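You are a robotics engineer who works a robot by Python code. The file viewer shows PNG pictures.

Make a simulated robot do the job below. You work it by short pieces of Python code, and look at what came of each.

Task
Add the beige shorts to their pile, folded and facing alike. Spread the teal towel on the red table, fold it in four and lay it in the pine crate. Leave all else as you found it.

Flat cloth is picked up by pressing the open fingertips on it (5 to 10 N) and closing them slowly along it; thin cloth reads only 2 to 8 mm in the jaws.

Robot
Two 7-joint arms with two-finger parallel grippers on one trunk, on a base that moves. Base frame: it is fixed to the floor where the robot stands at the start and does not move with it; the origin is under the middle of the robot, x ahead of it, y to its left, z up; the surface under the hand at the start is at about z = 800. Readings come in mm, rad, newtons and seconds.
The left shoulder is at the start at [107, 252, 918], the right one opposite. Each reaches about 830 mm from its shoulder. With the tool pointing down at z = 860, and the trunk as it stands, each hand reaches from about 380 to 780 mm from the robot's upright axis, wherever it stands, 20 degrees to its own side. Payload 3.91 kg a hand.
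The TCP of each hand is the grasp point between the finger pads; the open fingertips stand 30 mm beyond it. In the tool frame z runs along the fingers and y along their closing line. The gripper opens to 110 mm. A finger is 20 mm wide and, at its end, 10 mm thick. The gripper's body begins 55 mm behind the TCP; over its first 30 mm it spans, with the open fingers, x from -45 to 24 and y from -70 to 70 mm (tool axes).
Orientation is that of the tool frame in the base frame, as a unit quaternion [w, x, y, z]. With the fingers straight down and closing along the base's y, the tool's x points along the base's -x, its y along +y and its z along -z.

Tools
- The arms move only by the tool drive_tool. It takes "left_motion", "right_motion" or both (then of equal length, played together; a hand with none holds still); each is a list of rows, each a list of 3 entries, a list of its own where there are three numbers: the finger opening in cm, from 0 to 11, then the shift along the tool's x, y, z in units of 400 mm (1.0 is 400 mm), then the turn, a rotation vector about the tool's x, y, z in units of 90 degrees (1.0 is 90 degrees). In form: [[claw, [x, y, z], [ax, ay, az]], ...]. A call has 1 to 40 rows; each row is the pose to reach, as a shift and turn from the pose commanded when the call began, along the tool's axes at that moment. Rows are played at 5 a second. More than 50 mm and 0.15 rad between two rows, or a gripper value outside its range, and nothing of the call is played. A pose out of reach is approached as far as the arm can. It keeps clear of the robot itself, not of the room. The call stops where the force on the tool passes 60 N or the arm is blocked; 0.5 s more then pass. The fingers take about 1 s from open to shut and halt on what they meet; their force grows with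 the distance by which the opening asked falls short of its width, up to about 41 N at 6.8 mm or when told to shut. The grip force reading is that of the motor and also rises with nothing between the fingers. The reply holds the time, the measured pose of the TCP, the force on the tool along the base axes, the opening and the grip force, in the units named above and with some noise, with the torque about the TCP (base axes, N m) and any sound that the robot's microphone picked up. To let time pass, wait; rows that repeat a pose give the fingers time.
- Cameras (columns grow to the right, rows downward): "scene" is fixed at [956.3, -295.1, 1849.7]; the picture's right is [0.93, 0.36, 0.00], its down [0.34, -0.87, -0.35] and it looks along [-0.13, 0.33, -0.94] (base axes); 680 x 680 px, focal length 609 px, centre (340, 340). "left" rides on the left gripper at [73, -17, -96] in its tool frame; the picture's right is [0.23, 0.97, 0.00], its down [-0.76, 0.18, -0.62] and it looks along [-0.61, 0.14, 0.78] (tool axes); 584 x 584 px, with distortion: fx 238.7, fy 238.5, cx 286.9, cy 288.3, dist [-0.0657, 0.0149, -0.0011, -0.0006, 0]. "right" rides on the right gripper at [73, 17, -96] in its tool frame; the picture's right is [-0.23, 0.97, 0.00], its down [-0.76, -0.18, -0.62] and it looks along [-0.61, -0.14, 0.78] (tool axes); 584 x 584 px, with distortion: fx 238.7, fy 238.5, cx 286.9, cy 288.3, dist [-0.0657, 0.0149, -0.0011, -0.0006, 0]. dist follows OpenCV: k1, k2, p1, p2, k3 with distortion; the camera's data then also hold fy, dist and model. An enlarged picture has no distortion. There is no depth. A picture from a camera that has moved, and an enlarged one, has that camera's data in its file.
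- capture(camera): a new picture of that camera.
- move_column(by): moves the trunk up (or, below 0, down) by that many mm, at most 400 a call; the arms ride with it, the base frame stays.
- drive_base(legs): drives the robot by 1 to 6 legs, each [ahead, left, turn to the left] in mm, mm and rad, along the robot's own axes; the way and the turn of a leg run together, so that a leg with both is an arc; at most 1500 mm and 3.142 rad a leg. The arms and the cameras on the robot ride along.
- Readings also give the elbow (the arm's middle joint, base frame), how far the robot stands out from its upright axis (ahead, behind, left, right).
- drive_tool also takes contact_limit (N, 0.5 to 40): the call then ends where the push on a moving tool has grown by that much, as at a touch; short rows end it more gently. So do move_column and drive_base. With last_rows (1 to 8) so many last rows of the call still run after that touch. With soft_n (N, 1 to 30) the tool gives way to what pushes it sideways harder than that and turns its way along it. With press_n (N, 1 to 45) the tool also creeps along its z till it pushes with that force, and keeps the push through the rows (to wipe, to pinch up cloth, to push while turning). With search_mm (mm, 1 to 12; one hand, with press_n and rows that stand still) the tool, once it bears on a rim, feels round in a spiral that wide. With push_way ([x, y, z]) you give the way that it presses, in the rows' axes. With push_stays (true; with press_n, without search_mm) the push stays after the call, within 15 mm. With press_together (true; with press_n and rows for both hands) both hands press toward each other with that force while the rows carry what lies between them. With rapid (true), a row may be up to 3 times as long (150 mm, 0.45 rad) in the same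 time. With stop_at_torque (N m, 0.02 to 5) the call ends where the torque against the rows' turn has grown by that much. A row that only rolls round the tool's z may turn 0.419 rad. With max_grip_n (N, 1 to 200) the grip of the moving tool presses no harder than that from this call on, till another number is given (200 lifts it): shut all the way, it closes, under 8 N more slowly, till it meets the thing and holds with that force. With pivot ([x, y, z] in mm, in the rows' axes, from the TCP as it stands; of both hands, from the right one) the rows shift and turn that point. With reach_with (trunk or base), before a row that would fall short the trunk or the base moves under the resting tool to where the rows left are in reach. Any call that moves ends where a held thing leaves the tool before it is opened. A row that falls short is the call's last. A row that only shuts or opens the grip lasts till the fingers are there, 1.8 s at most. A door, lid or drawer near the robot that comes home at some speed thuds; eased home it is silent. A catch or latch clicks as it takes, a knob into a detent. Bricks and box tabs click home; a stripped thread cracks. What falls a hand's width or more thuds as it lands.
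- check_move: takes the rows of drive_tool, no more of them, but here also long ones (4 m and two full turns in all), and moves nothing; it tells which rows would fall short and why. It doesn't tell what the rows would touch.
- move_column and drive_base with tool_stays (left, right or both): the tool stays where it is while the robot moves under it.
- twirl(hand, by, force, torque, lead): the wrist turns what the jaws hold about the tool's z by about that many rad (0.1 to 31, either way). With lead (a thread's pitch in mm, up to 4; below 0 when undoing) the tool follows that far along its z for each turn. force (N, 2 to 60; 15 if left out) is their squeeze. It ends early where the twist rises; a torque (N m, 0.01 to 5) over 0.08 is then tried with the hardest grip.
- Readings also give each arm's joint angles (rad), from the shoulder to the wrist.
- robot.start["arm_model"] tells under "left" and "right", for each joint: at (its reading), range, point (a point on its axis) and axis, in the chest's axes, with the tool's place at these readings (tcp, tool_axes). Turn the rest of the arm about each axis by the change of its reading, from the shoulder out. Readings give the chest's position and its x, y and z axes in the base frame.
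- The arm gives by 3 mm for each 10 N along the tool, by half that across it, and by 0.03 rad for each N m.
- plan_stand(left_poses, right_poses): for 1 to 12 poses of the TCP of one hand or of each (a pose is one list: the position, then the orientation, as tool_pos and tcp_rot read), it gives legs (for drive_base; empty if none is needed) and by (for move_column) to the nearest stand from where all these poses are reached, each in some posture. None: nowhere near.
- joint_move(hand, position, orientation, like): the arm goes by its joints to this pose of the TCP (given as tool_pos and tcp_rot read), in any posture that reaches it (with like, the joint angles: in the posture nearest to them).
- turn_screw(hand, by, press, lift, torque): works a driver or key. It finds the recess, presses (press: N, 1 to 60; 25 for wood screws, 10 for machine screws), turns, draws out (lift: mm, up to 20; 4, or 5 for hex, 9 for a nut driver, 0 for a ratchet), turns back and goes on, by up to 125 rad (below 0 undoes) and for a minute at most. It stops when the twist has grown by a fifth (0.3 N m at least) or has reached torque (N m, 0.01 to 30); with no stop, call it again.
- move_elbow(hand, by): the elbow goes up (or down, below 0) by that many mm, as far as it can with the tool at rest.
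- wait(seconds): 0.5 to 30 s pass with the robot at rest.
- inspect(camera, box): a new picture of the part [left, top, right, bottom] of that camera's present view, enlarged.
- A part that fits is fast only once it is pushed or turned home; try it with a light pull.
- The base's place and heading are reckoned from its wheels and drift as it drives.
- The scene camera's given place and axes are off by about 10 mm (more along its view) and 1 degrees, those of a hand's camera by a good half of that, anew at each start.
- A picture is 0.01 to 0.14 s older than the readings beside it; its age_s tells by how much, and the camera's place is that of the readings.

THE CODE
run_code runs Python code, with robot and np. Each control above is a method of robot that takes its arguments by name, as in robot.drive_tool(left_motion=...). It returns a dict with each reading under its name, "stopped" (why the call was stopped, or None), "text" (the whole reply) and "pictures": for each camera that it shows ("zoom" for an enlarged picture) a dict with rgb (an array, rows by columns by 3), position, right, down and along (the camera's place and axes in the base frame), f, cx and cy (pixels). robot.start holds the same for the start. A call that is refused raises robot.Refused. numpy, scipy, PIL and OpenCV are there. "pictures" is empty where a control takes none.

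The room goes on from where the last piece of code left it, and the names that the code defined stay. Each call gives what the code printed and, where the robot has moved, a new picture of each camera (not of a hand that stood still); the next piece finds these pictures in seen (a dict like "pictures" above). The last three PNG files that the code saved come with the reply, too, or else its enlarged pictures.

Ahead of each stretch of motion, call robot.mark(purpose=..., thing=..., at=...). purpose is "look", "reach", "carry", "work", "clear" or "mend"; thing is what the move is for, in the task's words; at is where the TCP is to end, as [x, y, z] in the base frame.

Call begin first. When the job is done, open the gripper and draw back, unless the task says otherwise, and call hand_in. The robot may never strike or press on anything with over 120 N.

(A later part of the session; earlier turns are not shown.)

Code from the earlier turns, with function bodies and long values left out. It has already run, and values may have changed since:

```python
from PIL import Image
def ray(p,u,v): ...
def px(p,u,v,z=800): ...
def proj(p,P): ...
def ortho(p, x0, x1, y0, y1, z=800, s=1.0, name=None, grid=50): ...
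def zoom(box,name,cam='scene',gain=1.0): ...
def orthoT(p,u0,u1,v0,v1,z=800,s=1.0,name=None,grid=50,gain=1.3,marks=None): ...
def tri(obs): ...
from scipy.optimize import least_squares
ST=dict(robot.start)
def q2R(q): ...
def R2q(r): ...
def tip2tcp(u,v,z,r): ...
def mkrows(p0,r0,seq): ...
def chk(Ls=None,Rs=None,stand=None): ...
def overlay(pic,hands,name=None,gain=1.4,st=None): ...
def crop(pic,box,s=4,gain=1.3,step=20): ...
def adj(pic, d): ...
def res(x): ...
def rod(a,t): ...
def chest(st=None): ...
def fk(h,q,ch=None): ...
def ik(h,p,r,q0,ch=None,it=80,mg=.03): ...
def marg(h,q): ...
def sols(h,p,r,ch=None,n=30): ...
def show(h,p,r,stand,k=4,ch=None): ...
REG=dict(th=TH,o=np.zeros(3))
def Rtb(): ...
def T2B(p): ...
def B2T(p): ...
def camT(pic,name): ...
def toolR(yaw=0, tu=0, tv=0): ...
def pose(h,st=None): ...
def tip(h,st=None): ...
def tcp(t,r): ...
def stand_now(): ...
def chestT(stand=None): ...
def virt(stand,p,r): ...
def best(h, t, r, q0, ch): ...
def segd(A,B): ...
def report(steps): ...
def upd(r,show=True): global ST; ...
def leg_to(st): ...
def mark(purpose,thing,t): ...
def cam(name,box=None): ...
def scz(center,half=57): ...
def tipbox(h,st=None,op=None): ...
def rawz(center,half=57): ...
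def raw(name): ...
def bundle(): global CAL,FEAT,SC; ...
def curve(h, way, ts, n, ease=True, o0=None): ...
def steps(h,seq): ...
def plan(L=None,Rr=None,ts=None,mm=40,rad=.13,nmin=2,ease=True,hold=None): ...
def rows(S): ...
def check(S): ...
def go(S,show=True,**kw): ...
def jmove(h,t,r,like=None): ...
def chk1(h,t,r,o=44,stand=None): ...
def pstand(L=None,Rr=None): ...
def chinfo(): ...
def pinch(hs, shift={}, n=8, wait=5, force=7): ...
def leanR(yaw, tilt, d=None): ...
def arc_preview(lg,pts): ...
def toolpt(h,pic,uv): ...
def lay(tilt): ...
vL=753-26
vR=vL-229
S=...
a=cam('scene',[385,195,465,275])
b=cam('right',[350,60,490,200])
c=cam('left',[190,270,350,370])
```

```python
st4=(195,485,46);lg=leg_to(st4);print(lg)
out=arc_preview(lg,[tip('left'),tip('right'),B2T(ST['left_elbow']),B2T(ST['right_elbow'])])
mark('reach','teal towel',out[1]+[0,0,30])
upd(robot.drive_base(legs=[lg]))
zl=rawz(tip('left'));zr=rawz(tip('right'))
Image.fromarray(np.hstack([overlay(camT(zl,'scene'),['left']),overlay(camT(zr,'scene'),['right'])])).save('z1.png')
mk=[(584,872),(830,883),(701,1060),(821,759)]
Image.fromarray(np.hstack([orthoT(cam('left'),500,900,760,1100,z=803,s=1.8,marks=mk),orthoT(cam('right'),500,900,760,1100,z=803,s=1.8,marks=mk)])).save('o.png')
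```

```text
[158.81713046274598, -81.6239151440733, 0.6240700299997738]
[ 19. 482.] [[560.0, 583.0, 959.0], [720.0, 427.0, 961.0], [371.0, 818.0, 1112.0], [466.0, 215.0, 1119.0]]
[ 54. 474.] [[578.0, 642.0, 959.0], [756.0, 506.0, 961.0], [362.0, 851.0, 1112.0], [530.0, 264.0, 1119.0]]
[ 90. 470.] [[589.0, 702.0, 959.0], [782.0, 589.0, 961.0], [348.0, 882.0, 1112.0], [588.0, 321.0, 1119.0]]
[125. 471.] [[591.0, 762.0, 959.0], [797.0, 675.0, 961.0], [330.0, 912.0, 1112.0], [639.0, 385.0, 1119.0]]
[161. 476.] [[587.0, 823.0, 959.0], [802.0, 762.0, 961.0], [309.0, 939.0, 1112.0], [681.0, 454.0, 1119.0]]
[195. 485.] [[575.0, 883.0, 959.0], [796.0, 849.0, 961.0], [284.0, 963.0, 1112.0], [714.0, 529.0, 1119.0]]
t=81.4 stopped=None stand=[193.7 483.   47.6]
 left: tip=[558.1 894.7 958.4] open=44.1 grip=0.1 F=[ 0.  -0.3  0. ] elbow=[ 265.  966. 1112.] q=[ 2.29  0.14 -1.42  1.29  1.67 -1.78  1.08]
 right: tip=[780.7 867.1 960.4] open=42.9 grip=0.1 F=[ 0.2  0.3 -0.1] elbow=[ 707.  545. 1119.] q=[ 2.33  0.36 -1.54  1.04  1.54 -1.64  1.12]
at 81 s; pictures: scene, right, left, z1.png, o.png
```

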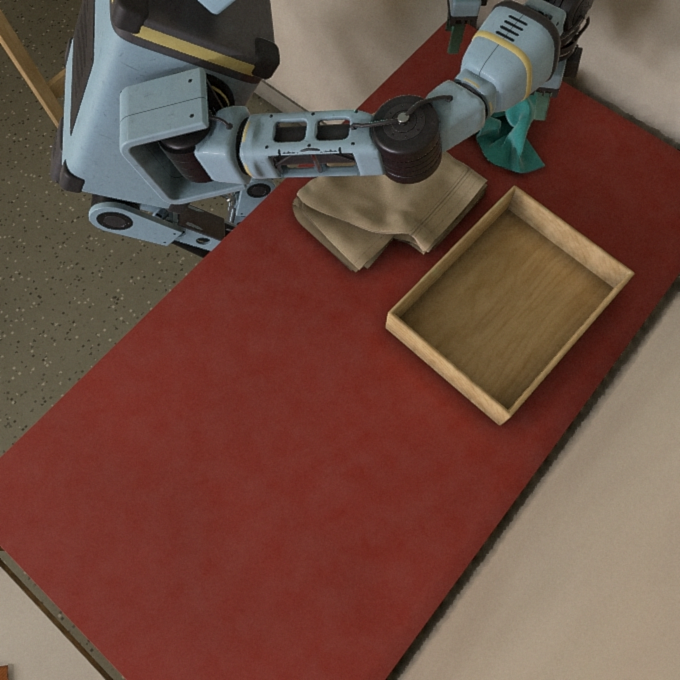

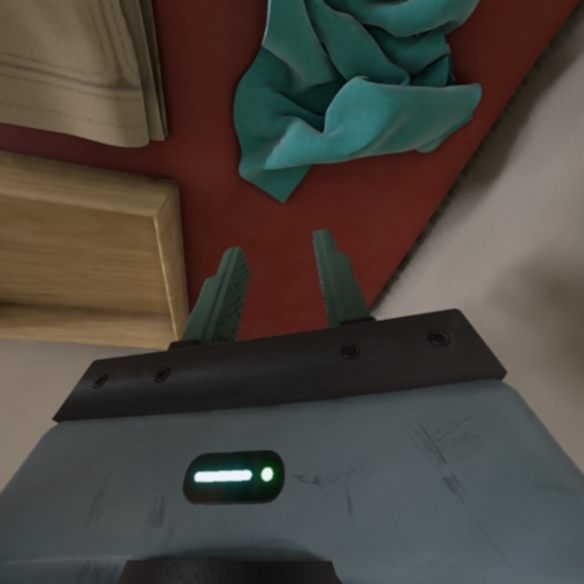

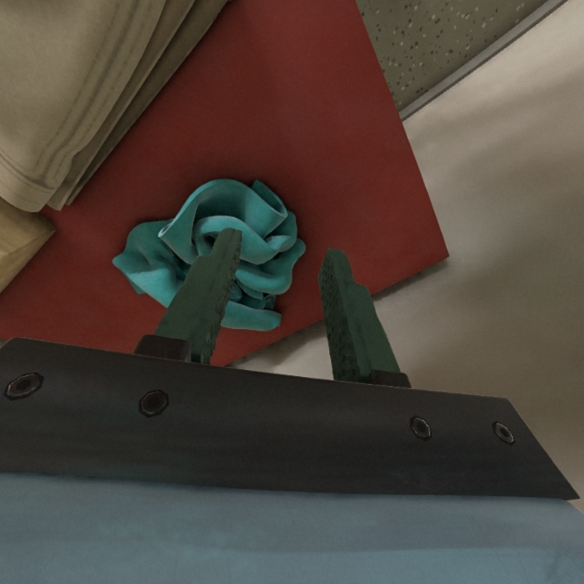

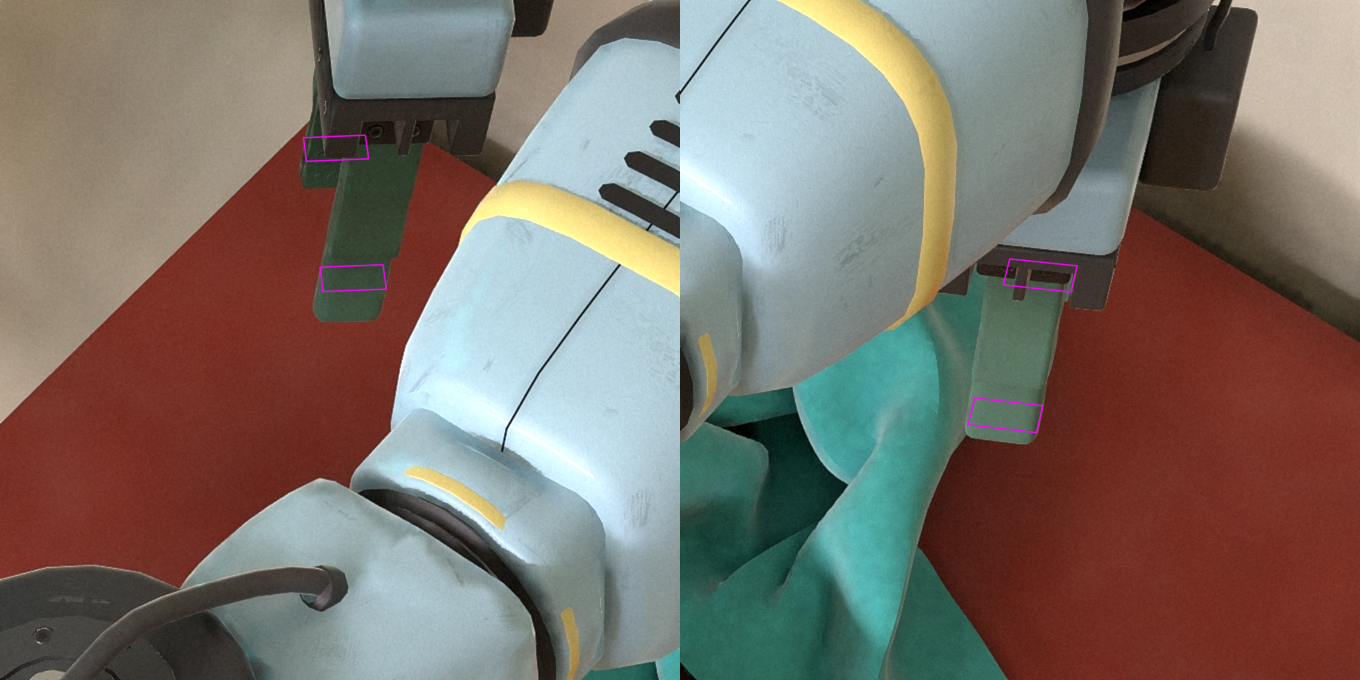

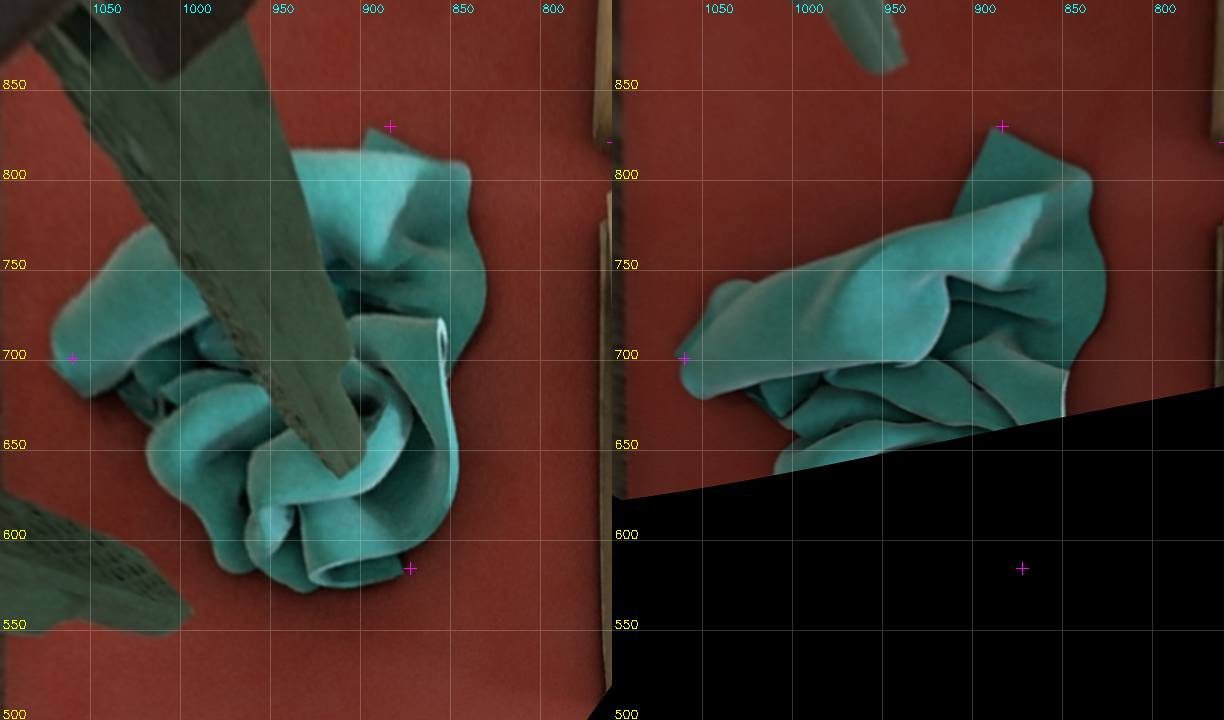

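```python
def shiftreg(du,dv,dth=0,about=None):
    # true = told + (du,dv), turned by dth degrees about the robot
    s=stand_now();c=np.array([s[0],s[1],0]) if about is None else np.array([about[0],about[1],0.]);cb=T2B(c)
    REG['th']-=np.radians(dth);REG['o']=cb-Rtb().apply(c+[du,dv,0])
shiftreg(1,-7);print(tip('right'))
rA=leanR(148,0)
S=plan(Rr=[((800,864,880),leanR(120,2),40),((802,864,842),rA,38)],rad=.145)
if 'every row' in check(S):
    mark('reach','teal towel',S['right'][-1][0]);go(S)
e=np.array([-.53,-.85]);mk=[(830,883),np.array([802,864])+24*e,np.array([802,864])-24*e]
orthoT(cam('right'),730,880,780,950,z=803,s=3.5,marks=mk,name='o.png',gain=1.8);
print(chk1('right',(802,864,802),rA))
```

```text
[781.731 860.113 960.352]
check: 20 rows; every row is in reach
t=85.8 stopped=None stand=[195.  475.9  47.6]
 left: tip=[559.  887.6 958.7] open=44.1 grip=0.1 F=[-0.3 -0.3 -0.2] elbow=[ 266.  959. 1112.] q=[ 2.29  0.14 -1.42  1.29  1.67 -1.78  1.08]
 right: tip=[802.3 864.1 842.4] open=39.7 grip=0.0 F=[-0.  -0.2 -0.3] elbow=[ 687.  578. 1056.] q=[ 2.14  0.23 -1.53  0.69  1.53 -1.59 -1.3 ]
 | right joints allow a turn about the tool's z of: [4.189, -1.571]
every row is in reach
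at 86 s; pictures: scene, right, o.png
```

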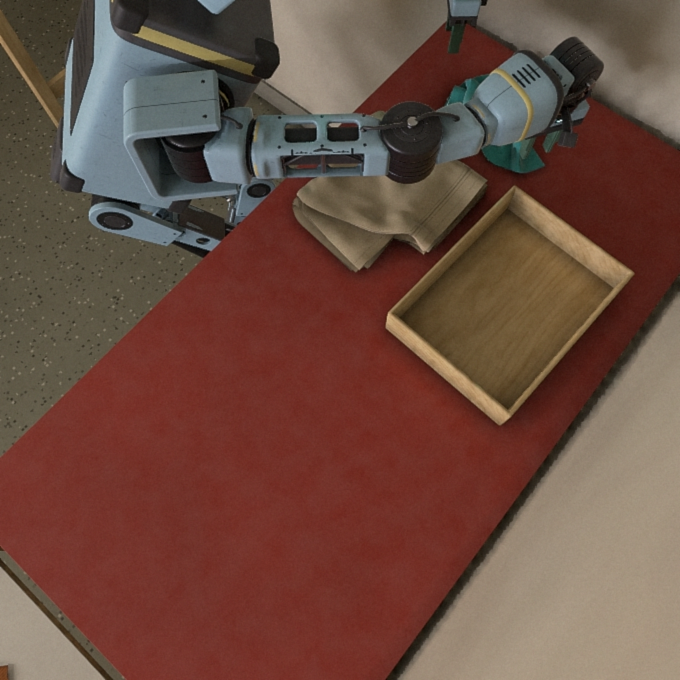

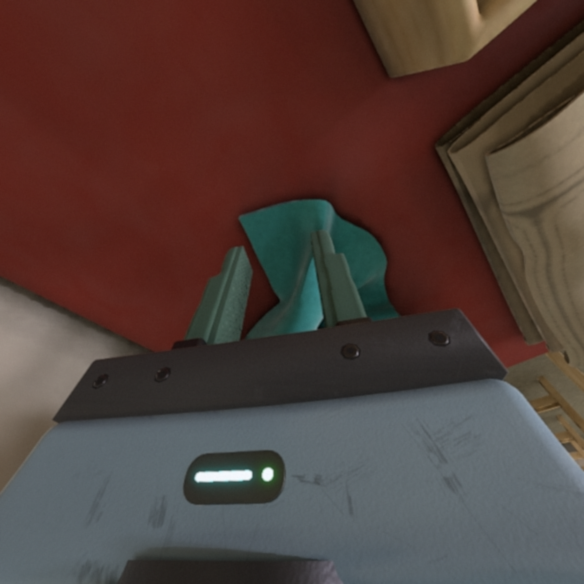

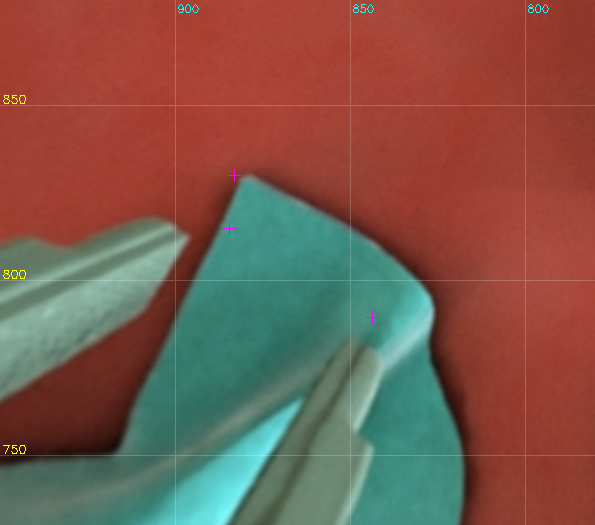

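```python
mark('reach','teal towel',tcp((800,858,806),rA))
go(plan(Rr=[((800,858,808),rA,39.7)],mm=14))
mark('work','teal towel',tcp((800,858,803),rA))
pinch(['right'],n=7,wait=4,force=7)
Image.fromarray(np.clip(cam('right',[190,150,390,350])['rgb']*1.8,0,255).astype(np.uint8)).save('z1.png')
```

```text
t=87.0 stopped=None stand=[194.9 476.   47.6]
 left: tip=[558.9 887.6 958.6] open=44.1 grip=0.1 F=[-0.3 -0.2 -0.3] elbow=[ 266.  959. 1112.] q=[ 2.29  0.14 -1.42  1.29  1.67 -1.78  1.08]
 right: tip=[799.3 858.4 807.9] open=39.7 grip=0.1 F=[ 0.3 -0.5  0.3] elbow=[ 694.  568. 1041.] q=[ 2.09  0.26 -1.57  0.75  1.56 -1.52 -1.26]
 | right joints allow a turn about the tool's z of: [4.189, -1.745]
t=95.4 stopped=None stand=[195.  475.9  47.6]
 left: tip=[558.4 887.2 959.1] open=44.1 grip=0.0 F=[-0.3 -0.4 -0.2] elbow=[ 266.  959. 1112.] q=[ 2.29  0.14 -1.42  1.29  1.67 -1.78  1.08]
 right: tip=[799.8 857.5 802.6] open=4.9 grip=12.5 F=[-0.7 -0.7  6.8] elbow=[ 693.  569. 1038.] q=[ 2.08  0.26 -1.57  0.73  1.55 -1.52 -1.28]
 | right joints allow a turn about the tool's z of: [4.189, -1.745]
at 95 s; pictures: scene, right, z1.png
```

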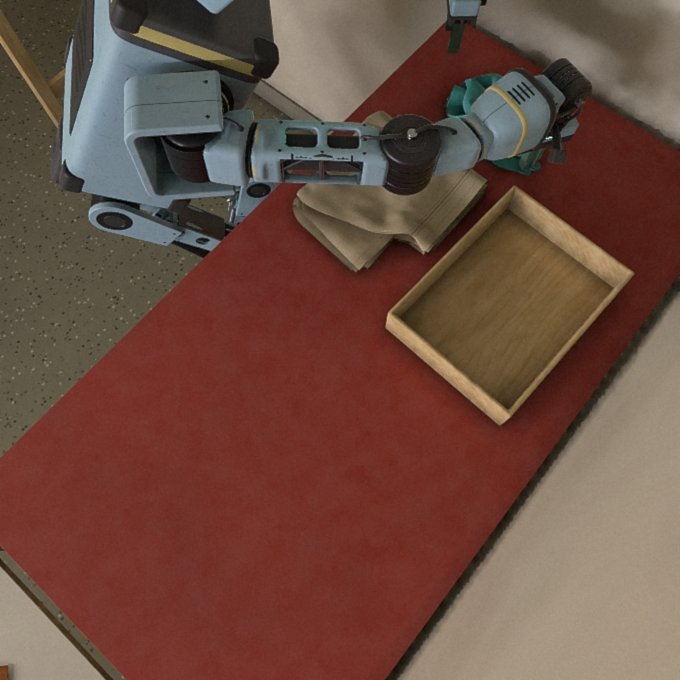

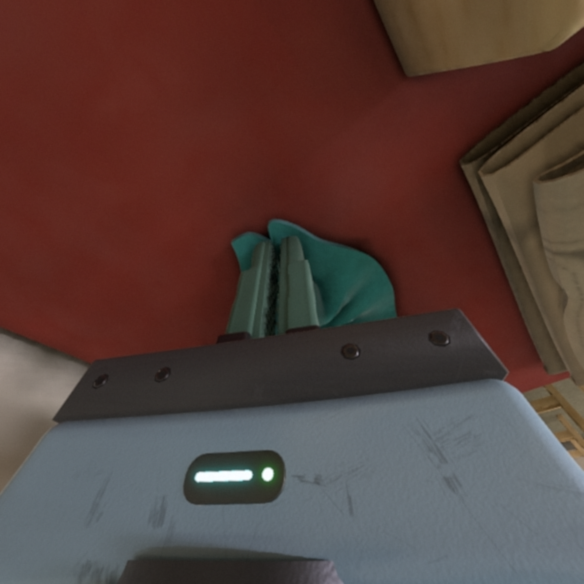

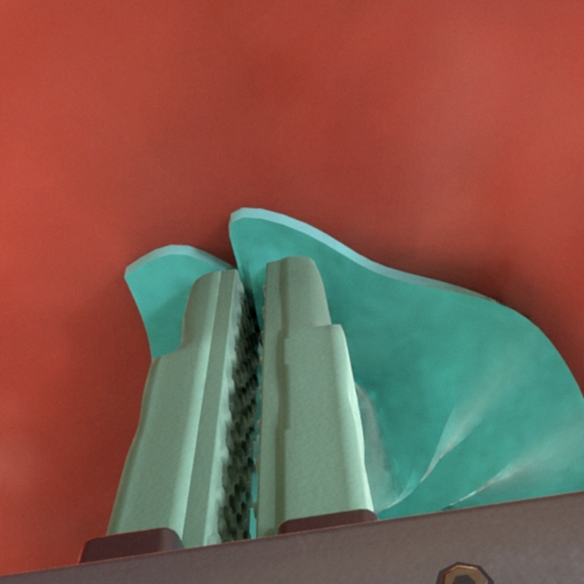

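```python
S=plan(Rr=[((798,858,940),leanR(130,8,60),0),((790,855,1095),leanR(95,25,55),0)],mm=30)
if 'every row' in check(S):
    mark('work','teal towel',S['right'][-1][0]);go(S)
c=cam('left');Image.fromarray(np.clip(c['rgb']*1.5,0,255).astype(np.uint8)).save('z1.png')
orthoT(c,500,900,760,1100,z=803,s=1.8,name='o.png',gain=1.6);
```

```text
check: 13 rows; every row is in reach
t=98.5 stopped=None stand=[195.  475.9  47.6]
 left: tip=[558.8 887.3 958.8] open=44.1 grip=0.0 F=[-0.5 -0.3 -0.1] elbow=[ 266.  959. 1112.] q=[ 2.29  0.14 -1.42  1.29  1.67 -1.78  1.08]
 right: tip=[ 788.7  856.  1091.1] open=4.3 grip=10.7 F=[ 0.3 -0.2  0. ] elbow=[ 716.  498. 1165.] q=[ 2.48  0.46 -1.4   1.17  1.48 -1.62 -0.11]
 | right joints allow a turn about the tool's z of: [3.142, -2.793]
at 99 s; pictures: scene, right, z1.png, o.png
```

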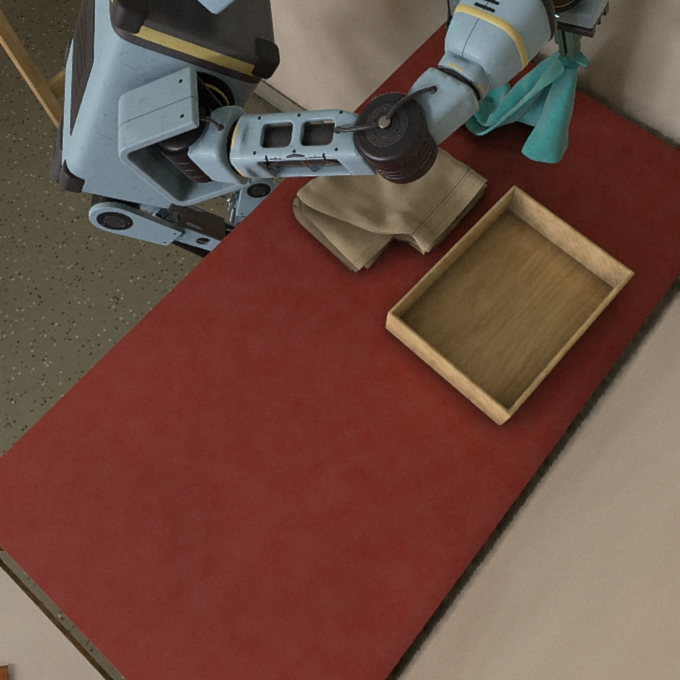

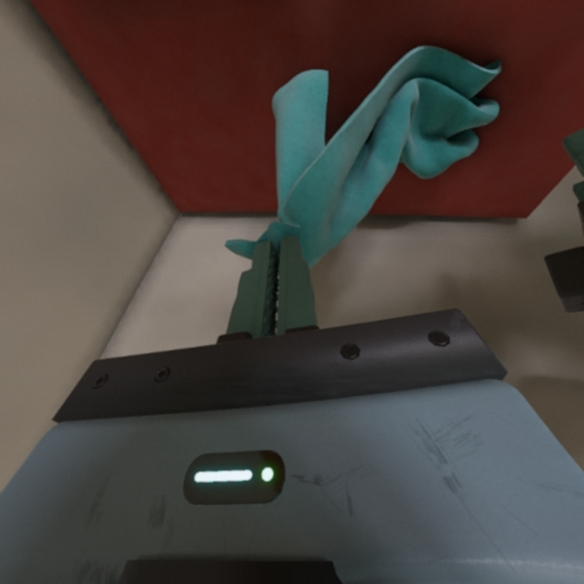

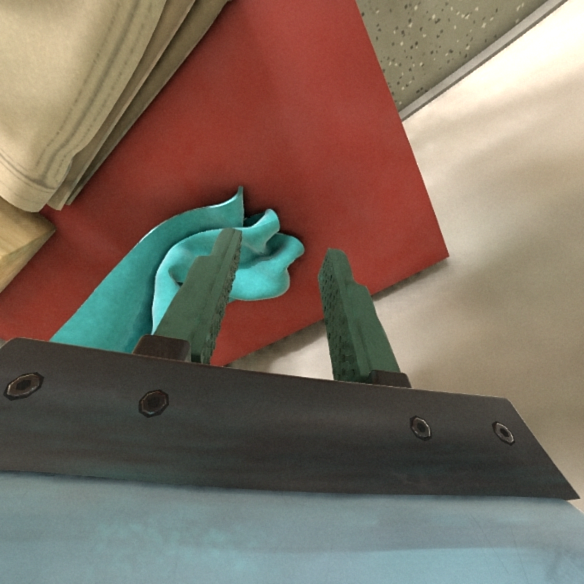

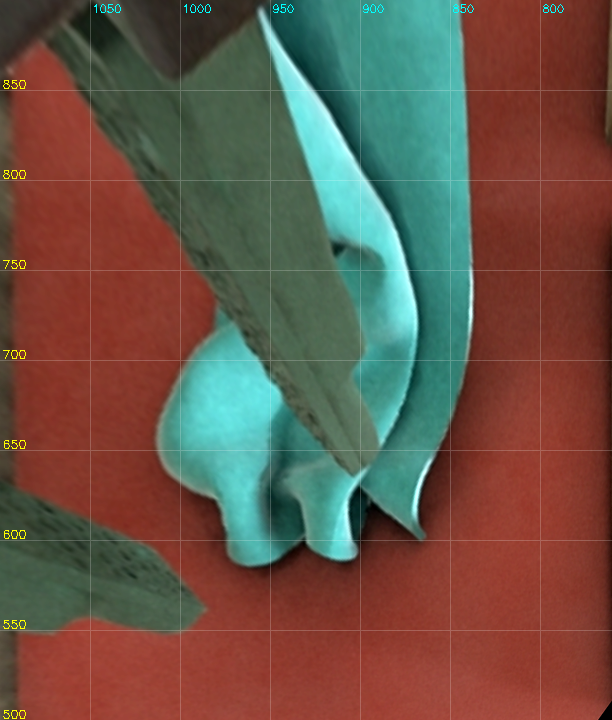

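```python
b=cam('left',[150,160,290,300]);c=cam('right',[400,25,520,145])
Image.fromarray(np.clip(np.hstack([b['rgb'],c['rgb']])*1.7,0,255).astype(np.uint8)).save('z1.png')
a=cam('scene',[455,40,595,180]);Image.fromarray(np.clip(a['rgb']*1.6,0,255).astype(np.uint8)).save('z2.png')
```

```text
at 102 s; pictures: z1.png, z2.png
```

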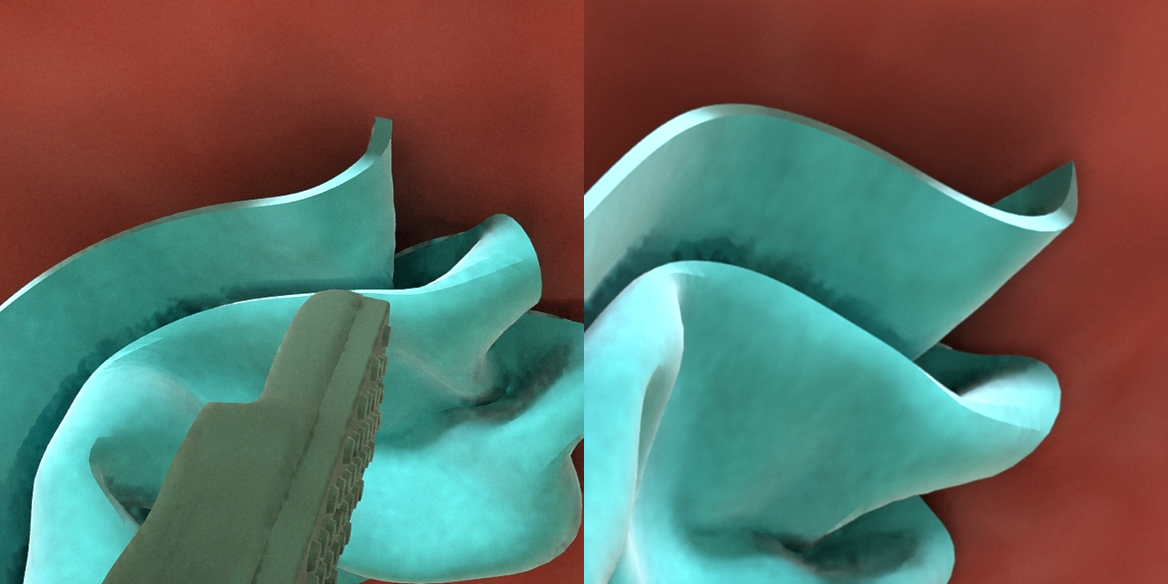

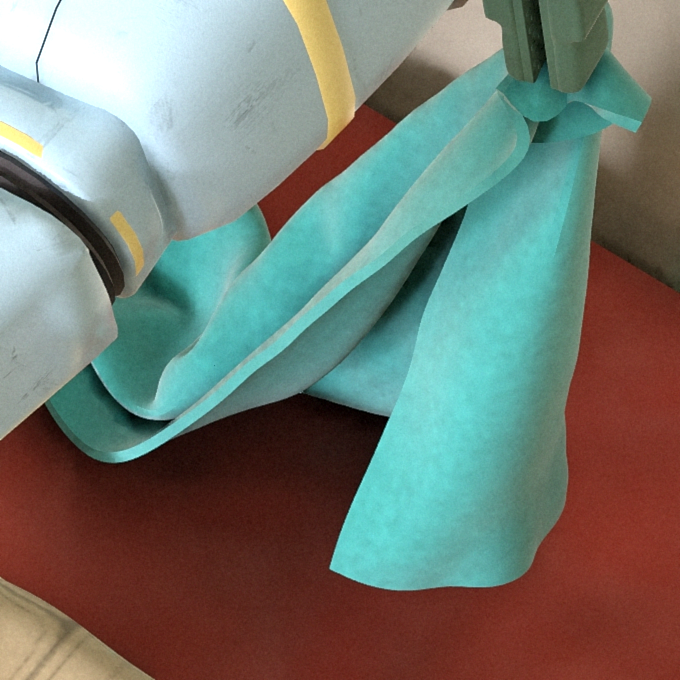

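```python
for nm,l,r_ in [('B',(383,118),(489,160)),('crest',(378,158),(478,225)),('crest in',(394,283),(335,355)),('fold2',(497,215),(470,372))]:
    P=tri([(b,*l),(c,*r_)]);print(nm,P.round(),(proj(b,P)-l).round(1),px(b,*l,803).round(),px(c,*r_,803).round())
cr=cam('right');P=tri([(a,330,570),(cr,328,70)]);print('C',P.round(),np.linalg.norm(P-tip('right')))
print(b['position'],c['position'])
```

```text
B [602. 864. 799.] [-2.2 -5.5] [601. 865. 803.] [603. 861. 803.]
crest [604. 869. 816.] [-1.2 -3. ] [609. 872. 803.] [599. 873. 803.]
crest in [623. 895. 817.] [ -4.5 -10.2] [630. 901. 803.] [617. 898. 803.]
fold2 [589. 899. 815.] [-0.6 -1.7] [592. 903. 803.] [583. 904. 803.]
C [788. 849. 831.] 260.61051056600417
[ 517.746  835.165 1070.208] [ 748.855  741.803 1176.154]
at 102 s; pictures: none, as the robot has not moved
```

```python
rB=leanR(55,0)
S=plan(L=[((605,876,870),leanR(53,0),34),((614,876,834),rB,32)],mm=28)
if 'every row' in check(S):
    mark('reach','teal towel',S['left'][-1][0]);go(S)
g=np.array([.818,-.575]);ce=np.array([614,876]);mk=[ce+k*g+j*np.array([.575,.818]) for k in(-16,16) for j in(-10,10)]
orthoT(cam('left'),550,700,800,950,z=812,s=4,marks=mk,name='o.png',gain=1.8);
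```

```text
check: 7 rows; every row is in reach
t=103.9 stopped=None stand=[195.  475.9  47.6]
 left: tip=[613.4 876.6 834.2] open=33.1 grip=0.0 F=[-0.1 -0.1 -0.2] elbow=[ 310.  923. 1049.] q=[ 2.12 -0.02 -1.53  1.06  1.53 -1.6   1.21]
 right: tip=[ 788.6  856.  1090.7] open=4.3 grip=10.4 F=[ 0.3  0.1 -0.6] elbow=[ 716.  499. 1164.] q=[ 2.48  0.46 -1.4   1.17  1.48 -1.62 -0.11]
 | left joints allow a turn about the tool's z of: [4.189, -1.745]
at 104 s; pictures: scene, left, o.png
```

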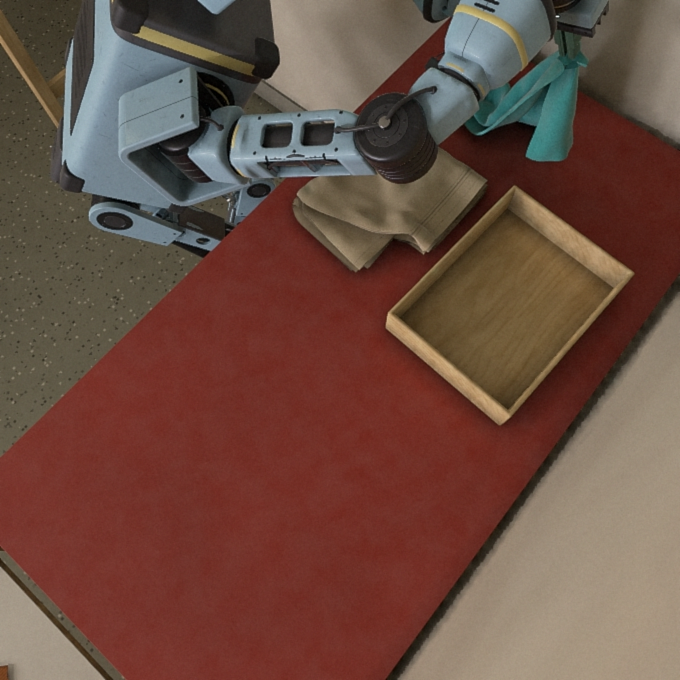

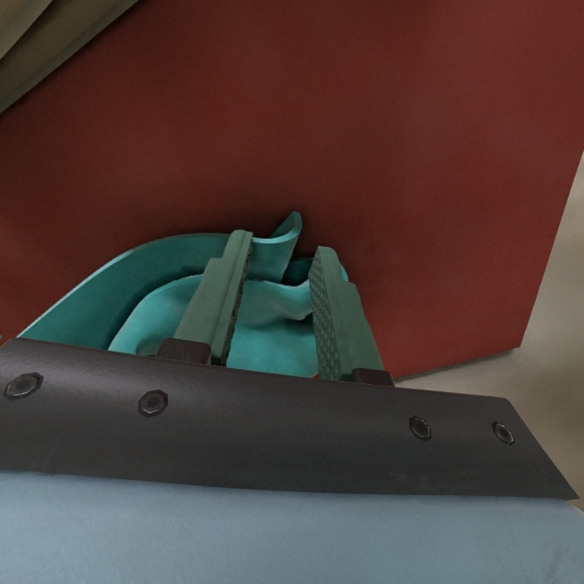

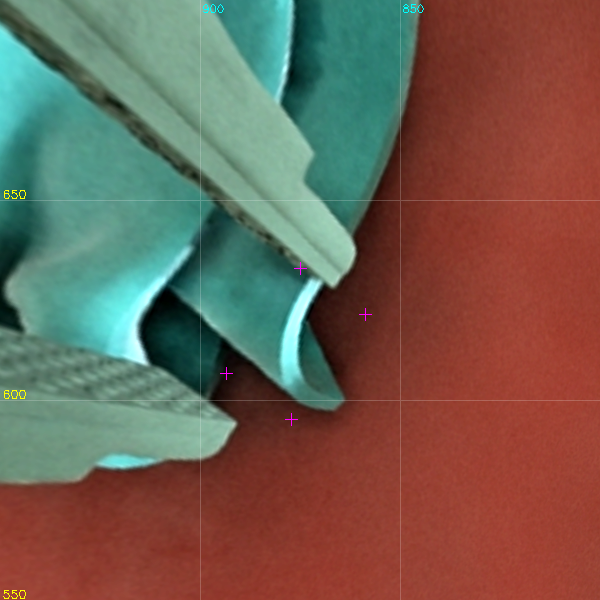

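```python
mark('reach','teal towel',tcp((616,879,808),rB))
go(plan(L=[((616,879,809),rB,33.1)],mm=14))
mark('work','teal towel',tcp((616,879,804),rB))
pinch(['left'],n=6,wait=4,force=6)
Image.fromarray(np.clip(cam('left',[190,150,390,350])['rgb']*1.8,0,255).astype(np.uint8)).save('z1.png')
```

```text
t=105.0 stopped=None stand=[195.  475.9  47.6]
 left: tip=[615.7 878.8 809.1] open=33.1 grip=0.1 F=[-0.1 -0.5  0.9] elbow=[ 309.  923. 1034.] q=[ 2.07 -0.02 -1.54  1.05  1.5  -1.56  1.21]
 right: tip=[ 788.6  855.8 1090.8] open=4.3 grip=10.8 F=[ 0.3 -0.2 -0.4] elbow=[ 716.  499. 1164.] q=[ 2.48  0.46 -1.4   1.17  1.48 -1.62 -0.11]
 | left joints allow a turn about the tool's z of: [4.189, -1.745]
t=112.5 stopped=None stand=[195.  475.9  47.6]
 left: tip=[616.5 878.6 806.5] open=6.4 grip=15.0 F=[-0.1 -1.7  5.9] elbow=[ 309.  922. 1032.] q=[ 2.06 -0.03 -1.54  1.04  1.48 -1.55  1.2 ]
 right: tip=[ 788.3  855.6 1090.9] open=4.3 grip=10.4 F=[ 0.3 -0.2 -0.7] elbow=[ 716.  499. 1164.] q=[ 2.48  0.46 -1.4   1.17  1.48 -1.62 -0.11]
 | left joints allow a turn about the tool's z of: [4.189, -1.745]
at 113 s; pictures: scene, left, z1.png
```

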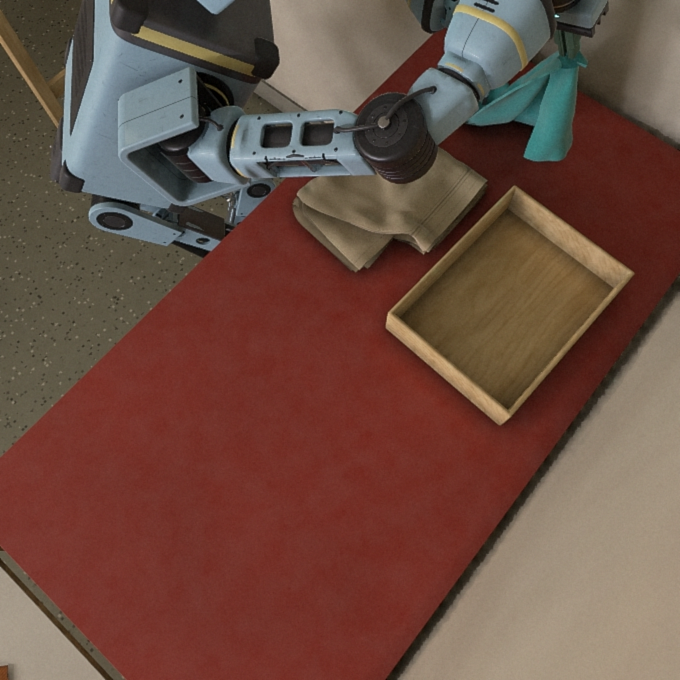

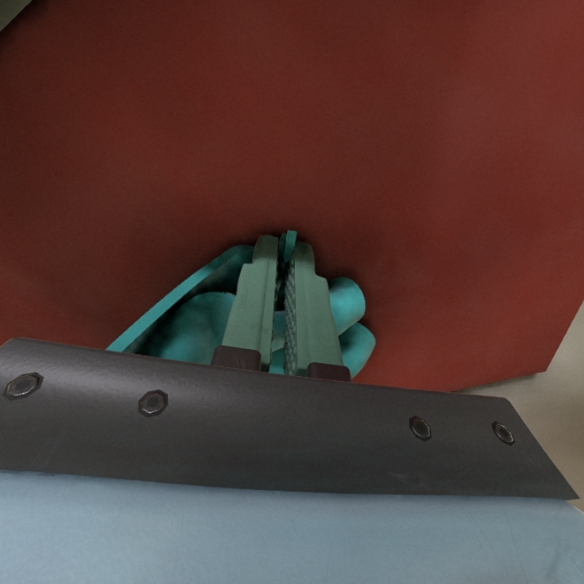

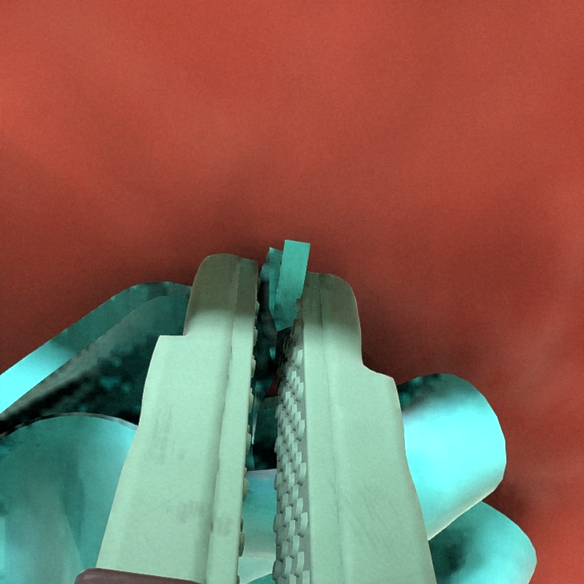

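```python
ph=47.6
S=plan(L=[((590,895,1000),leanR(52,12),0),((540,925,1150),leanR(ph,28),0),((515,945,1215),leanR(ph,36),0)],
       Rr=[((792,840,1150),leanR(80,28,52),0),((790,770,1205),leanR(58,33,50),0),((785,700,1215),leanR(ph,36),0)],mm=34)
q={h:np.array(ST[h+'_joint angles']) for h in('left','right')}
for h in q:
    for p,r,o in S[h]: q[h],e=ik(h,p,r,q[h],chestT())
    print(h,q[h].round(2),e,fk(h,q[h],chestT())[2][3].round())
if 'every row' in check(S):
    mark('work','teal towel',S['left'][-1][0]);go(S)
```

```text
left [ 2.71  0.32 -1.28  1.44  1.47 -1.83  1.1 ] 0.000523363568179258 [ 183.  955. 1237.]
right [ 2.7   0.81 -1.28  1.58  1.52 -1.81  0.76] 0.0008955146494332789 [ 733.  369. 1196.]
check: 17 rows; every row is in reach
t=116.4 stopped=None stand=[195.  475.9  47.6]
 left: tip=[ 515.8  946.2 1211.8] open=6.1 grip=13.9 F=[ 1.4 -1.8 -0.4] elbow=[ 185.  958. 1233.] q=[ 2.69  0.32 -1.27  1.44  1.47 -1.83  1.1 ]
 right: tip=[ 784.2  700.1 1215.2] open=4.1 grip=9.8 F=[-1.   1.4  0.2] elbow=[ 732.  369. 1197.] q=[ 2.71  0.81 -1.29  1.58  1.53 -1.8   0.77]
 | left joints allow a turn about the tool's z of: [4.014, -1.92] | right joints allow a turn about the tool's z of: [2.269, -3.665]
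at 116 s; pictures: scene, right, left
```

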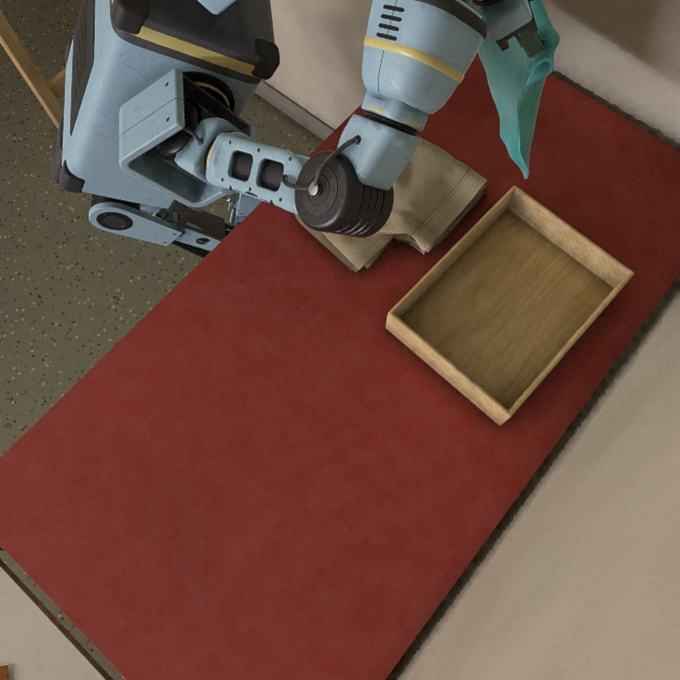

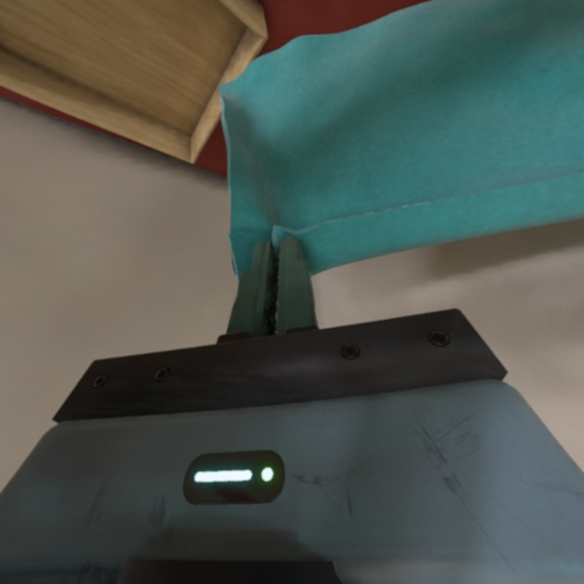

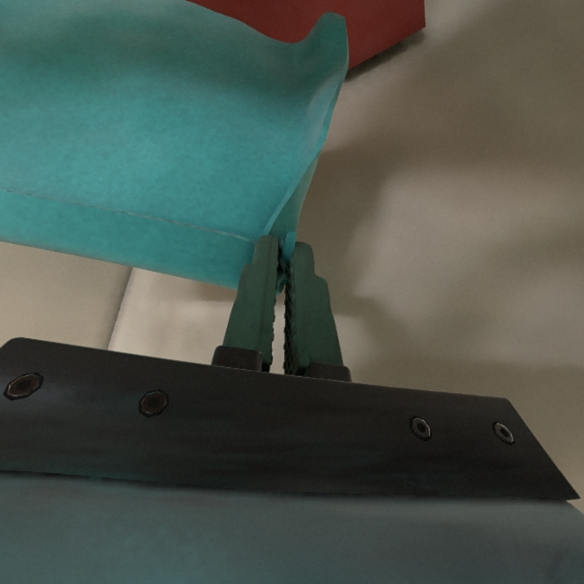

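```python
st5=(110,160,0);lg=leg_to(st5);print(lg)
out=arc_preview(lg,[pose('left')[0],tip('right'),B2T(ST['left_elbow']),B2T(ST['right_elbow'])])
mark('carry','teal towel',out[0])
upd(robot.drive_base(legs=[lg]))
zl=rawz(tip('left'));zr=rawz(tip('right'))
Image.fromarray(np.hstack([overlay(camT(zl,'scene'),['left']),overlay(camT(zr,'scene'),['right'])])).save('z1.png')
orthoT(scz((640,600,830),130),440,860,400,840,z=838,s=1.6,name='o.png');
```

```text
[-211.25485546431193, -262.26508970473037, -0.8307814259176178]
[195. 476.] [[504.0, 933.0, 1236.0], [784.0, 700.0, 1215.0], [185.0, 958.0, 1233.0], [732.0, 369.0, 1197.0]]
[200. 409.] [[580.0, 809.0, 1236.0], [818.0, 532.0, 1215.0], [269.0, 885.0, 1233.0], [711.0, 214.0, 1197.0]]
[193. 342.] [[634.0, 673.0, 1236.0], [823.0, 362.0, 1215.0], [341.0, 800.0, 1233.0], [666.0, 65.0, 1197.0]]
[176. 277.] [[666.0, 531.0, 1236.0], [800.0, 192.0, 1215.0], [397.0, 705.0, 1233.0], [596.0, -74.0, 1197.0]]
[148. 216.] [[673.0, 385.0, 1236.0], [750.0, 29.0, 1215.0], [437.0, 601.0, 1233.0], [504.0, -200.0, 1197.0]]
[110. 160.] [[656.0, 240.0, 1236.0], [673.0, -124.0, 1215.0], [459.0, 492.0, 1233.0], [393.0, -309.0, 1197.0]]
t=119.8 stopped=None stand=[108.7 156.   -1.6]
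 left: tip=[ 677.4  217.6 1211.9] open=6.1 grip=14.0 F=[-0.4 -2.3 -0.3] elbow=[ 470.  475. 1233.] q=[ 2.69  0.32 -1.27  1.44  1.46 -1.83  1.1 ]
 right: tip=[ 667.1 -146.6 1215.3] open=4.1 grip=9.3 F=[ 0.2  1.6 -0.2] elbow=[ 383. -324. 1197.] q=[ 2.71  0.81 -1.29  1.58  1.53 -1.8   0.77]
at 121 s; pictures: scene, right, left, z1.png, o.png
```

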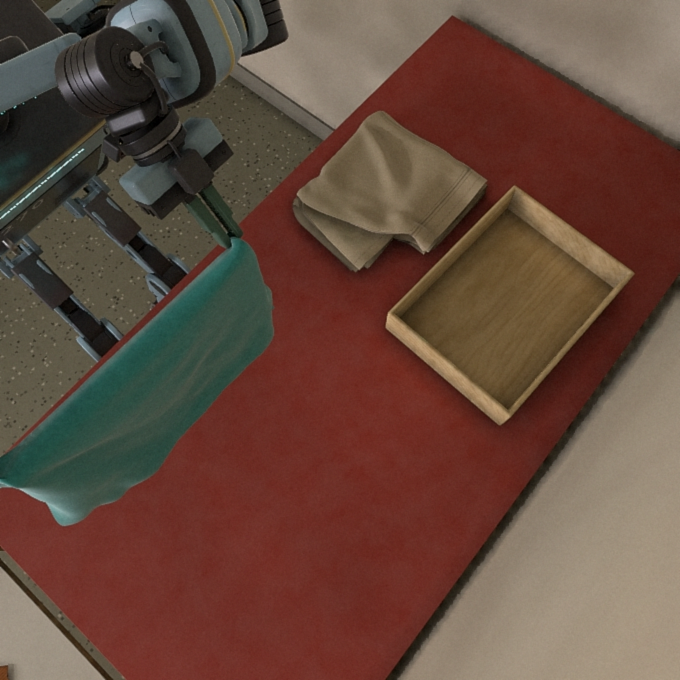

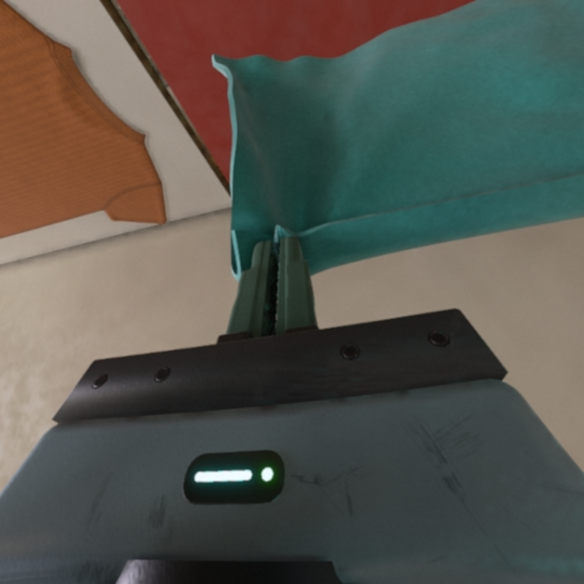

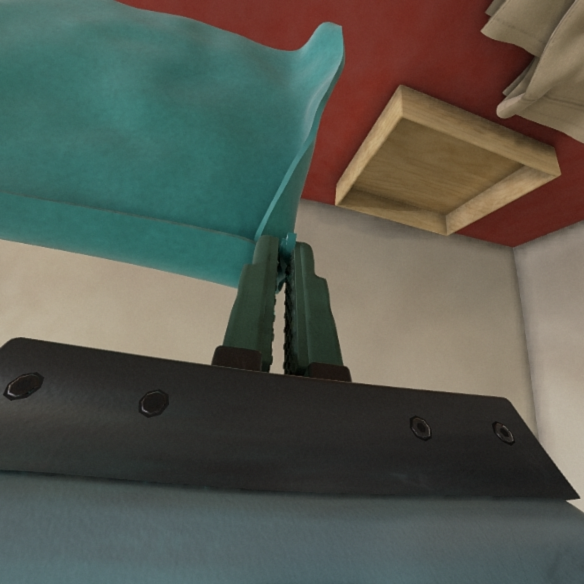

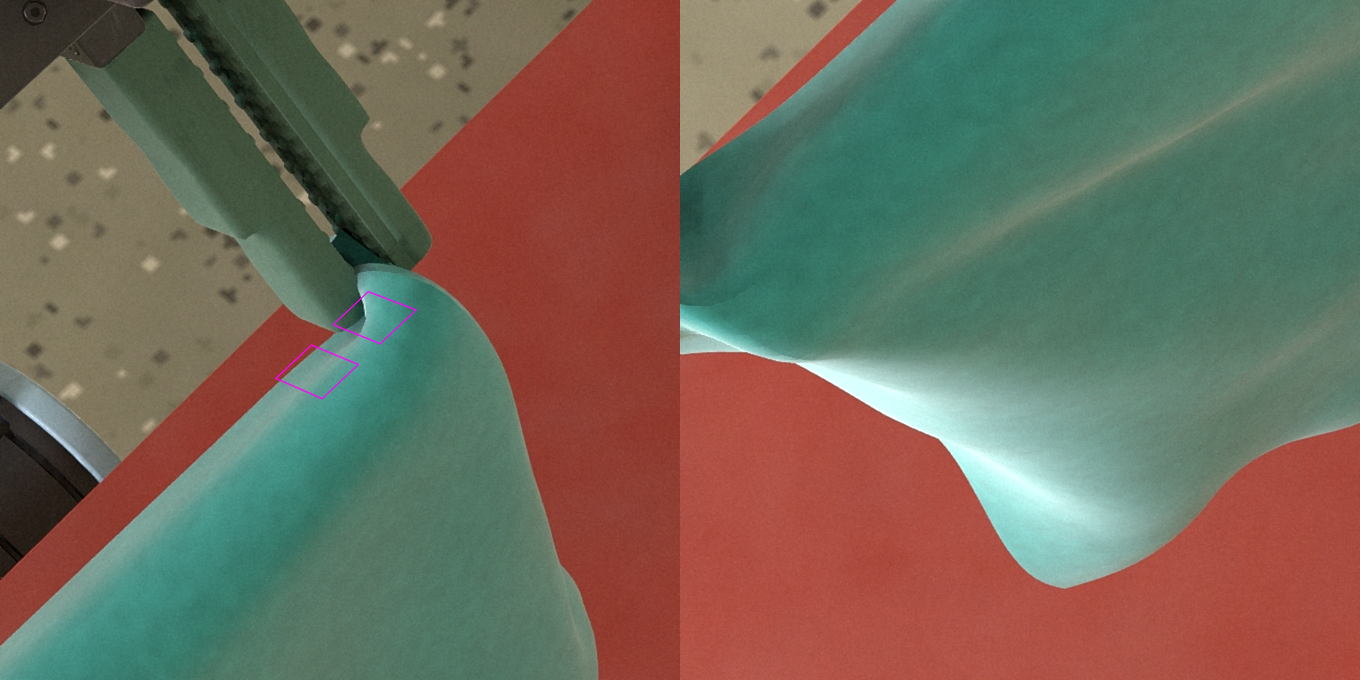

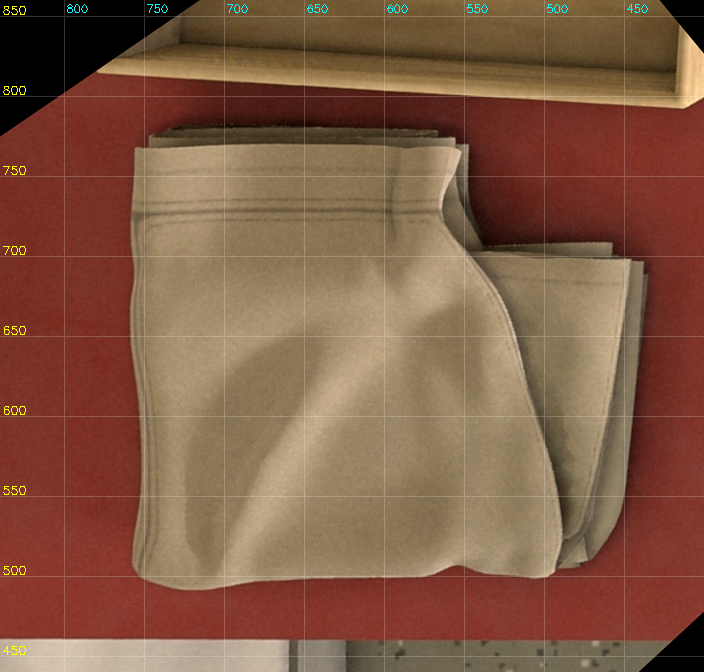

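```python
def register(fobs=(),tobs=()):
    # fobs: (pic in table frame, true point, pixel); tobs: (scene pic in table frame, told point, pixel, sigma)
    s=stand_now();c=np.array([s[0],s[1],0])
    def res(x):
        Rz=rod([0,0,1],np.radians(x[2]));d=np.array([x[0],x[1],0]);r=[x/[40,40,4]]
        for pic,P,uv in fobs: r.append((proj(pic,Rz.T@(np.array(P,float)-c-d)+c)-uv)/2.5)
        for pic,P,uv,sg in tobs: r.append((proj(pic,Rz@(np.array(P,float)-c)+c+d)-uv)/sg)
        return np.concatenate(r)
    so=least_squares(res,np.zeros(3));print('drift',so.x.round(2),so.fun.round(1));shiftreg(*so.x)
def told(h,pic,uv):
    p,r=pose(h);return p+r.apply(toolpt(h,pic,uv))
cl=cam('left');ZL=camT(zl,'scene')
register([(cl,FEAT['crB'],(400.5,85)),(cl,FEAT['crFL'],(446,234)),(cl,FEAT['crNL'],(561,174))],[(ZL,told('left',zl,(416,311)),(432,243),12)])
print(stand_now(),tip('left'),tip('right'))
cl=cam('left');cr=cam('right');cs=cam('scene')
for nm,o in [('D',[(cs,273,338),(cl,343,25)]),('C',[(cs,64,526),(cr,213,56)])]:
    P=tri(o);print(nm,P.round(),[(proj(k,P)-(u,v)).round(1) for k,u,v in o])
```

```text
drift [-6.64  4.43  0.92] [-0.2  0.1  0.2  0.3 -0.3  0.5  0.7 -0.1  0.5  0.1 -0.2]
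[102.096 160.393  -0.701] [ 669.698  231.125 1211.884] [ 665.199 -133.254 1215.279]
D [695. 245. 922.] [array([ 7.6, -7.4]), array([-14.5,  -8.7])]
C [ 679. -174.  984.] [array([-1. ,  0.9]), array([ 1.5, -0.8])]
at 123 s; pictures: none, as the robot has not moved
```

```python
W=[(790,1150,32,0),(842,1070,28,0),(822,1020,26,0),(690,905,15,0),(590,838,5,2),(527,808,0,4)]
S=plan(L=[((u,257,z+dz),toolR(0,t,0),0) for u,z,t,dz in W],Rr=[((u,-101,z),toolR(0,t,0),0) for u,z,t,dz in W],mm=28)
if 'every row' in check(S):
    mark('work','teal towel',S['left'][-1][0]);go(S)
orthoT(scz((660,80,803),190),440,900,-220,380,z=803,s=1.6,name='o.png');
```

```text
check: 32 rows; every row is in reach
t=129.5 stopped=None stand=[102.  160.3  -0.7]
 left: tip=[527.3 256.5 812.2] open=6.1 grip=13.3 F=[-0.1 -0.7 -0.1] elbow=[ 480.  561. 1023.] q=[ 2.03  0.57 -1.52  2.08  1.48 -1.61  1.52]
 right: tip=[ 526.  -102.   807.4] open=4.1 grip=9.5 F=[0.2 0.3 0.7] elbow=[ 370. -367. 1038.] q=[ 2.05  1.04 -1.56  2.18  1.5  -1.55  1.13]
 | left joints allow a turn about the tool's z of: [4.538, -1.396] | right joints allow a turn about the tool's z of: [1.745, -4.014]
at 130 s; pictures: scene, right, left, o.png
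```

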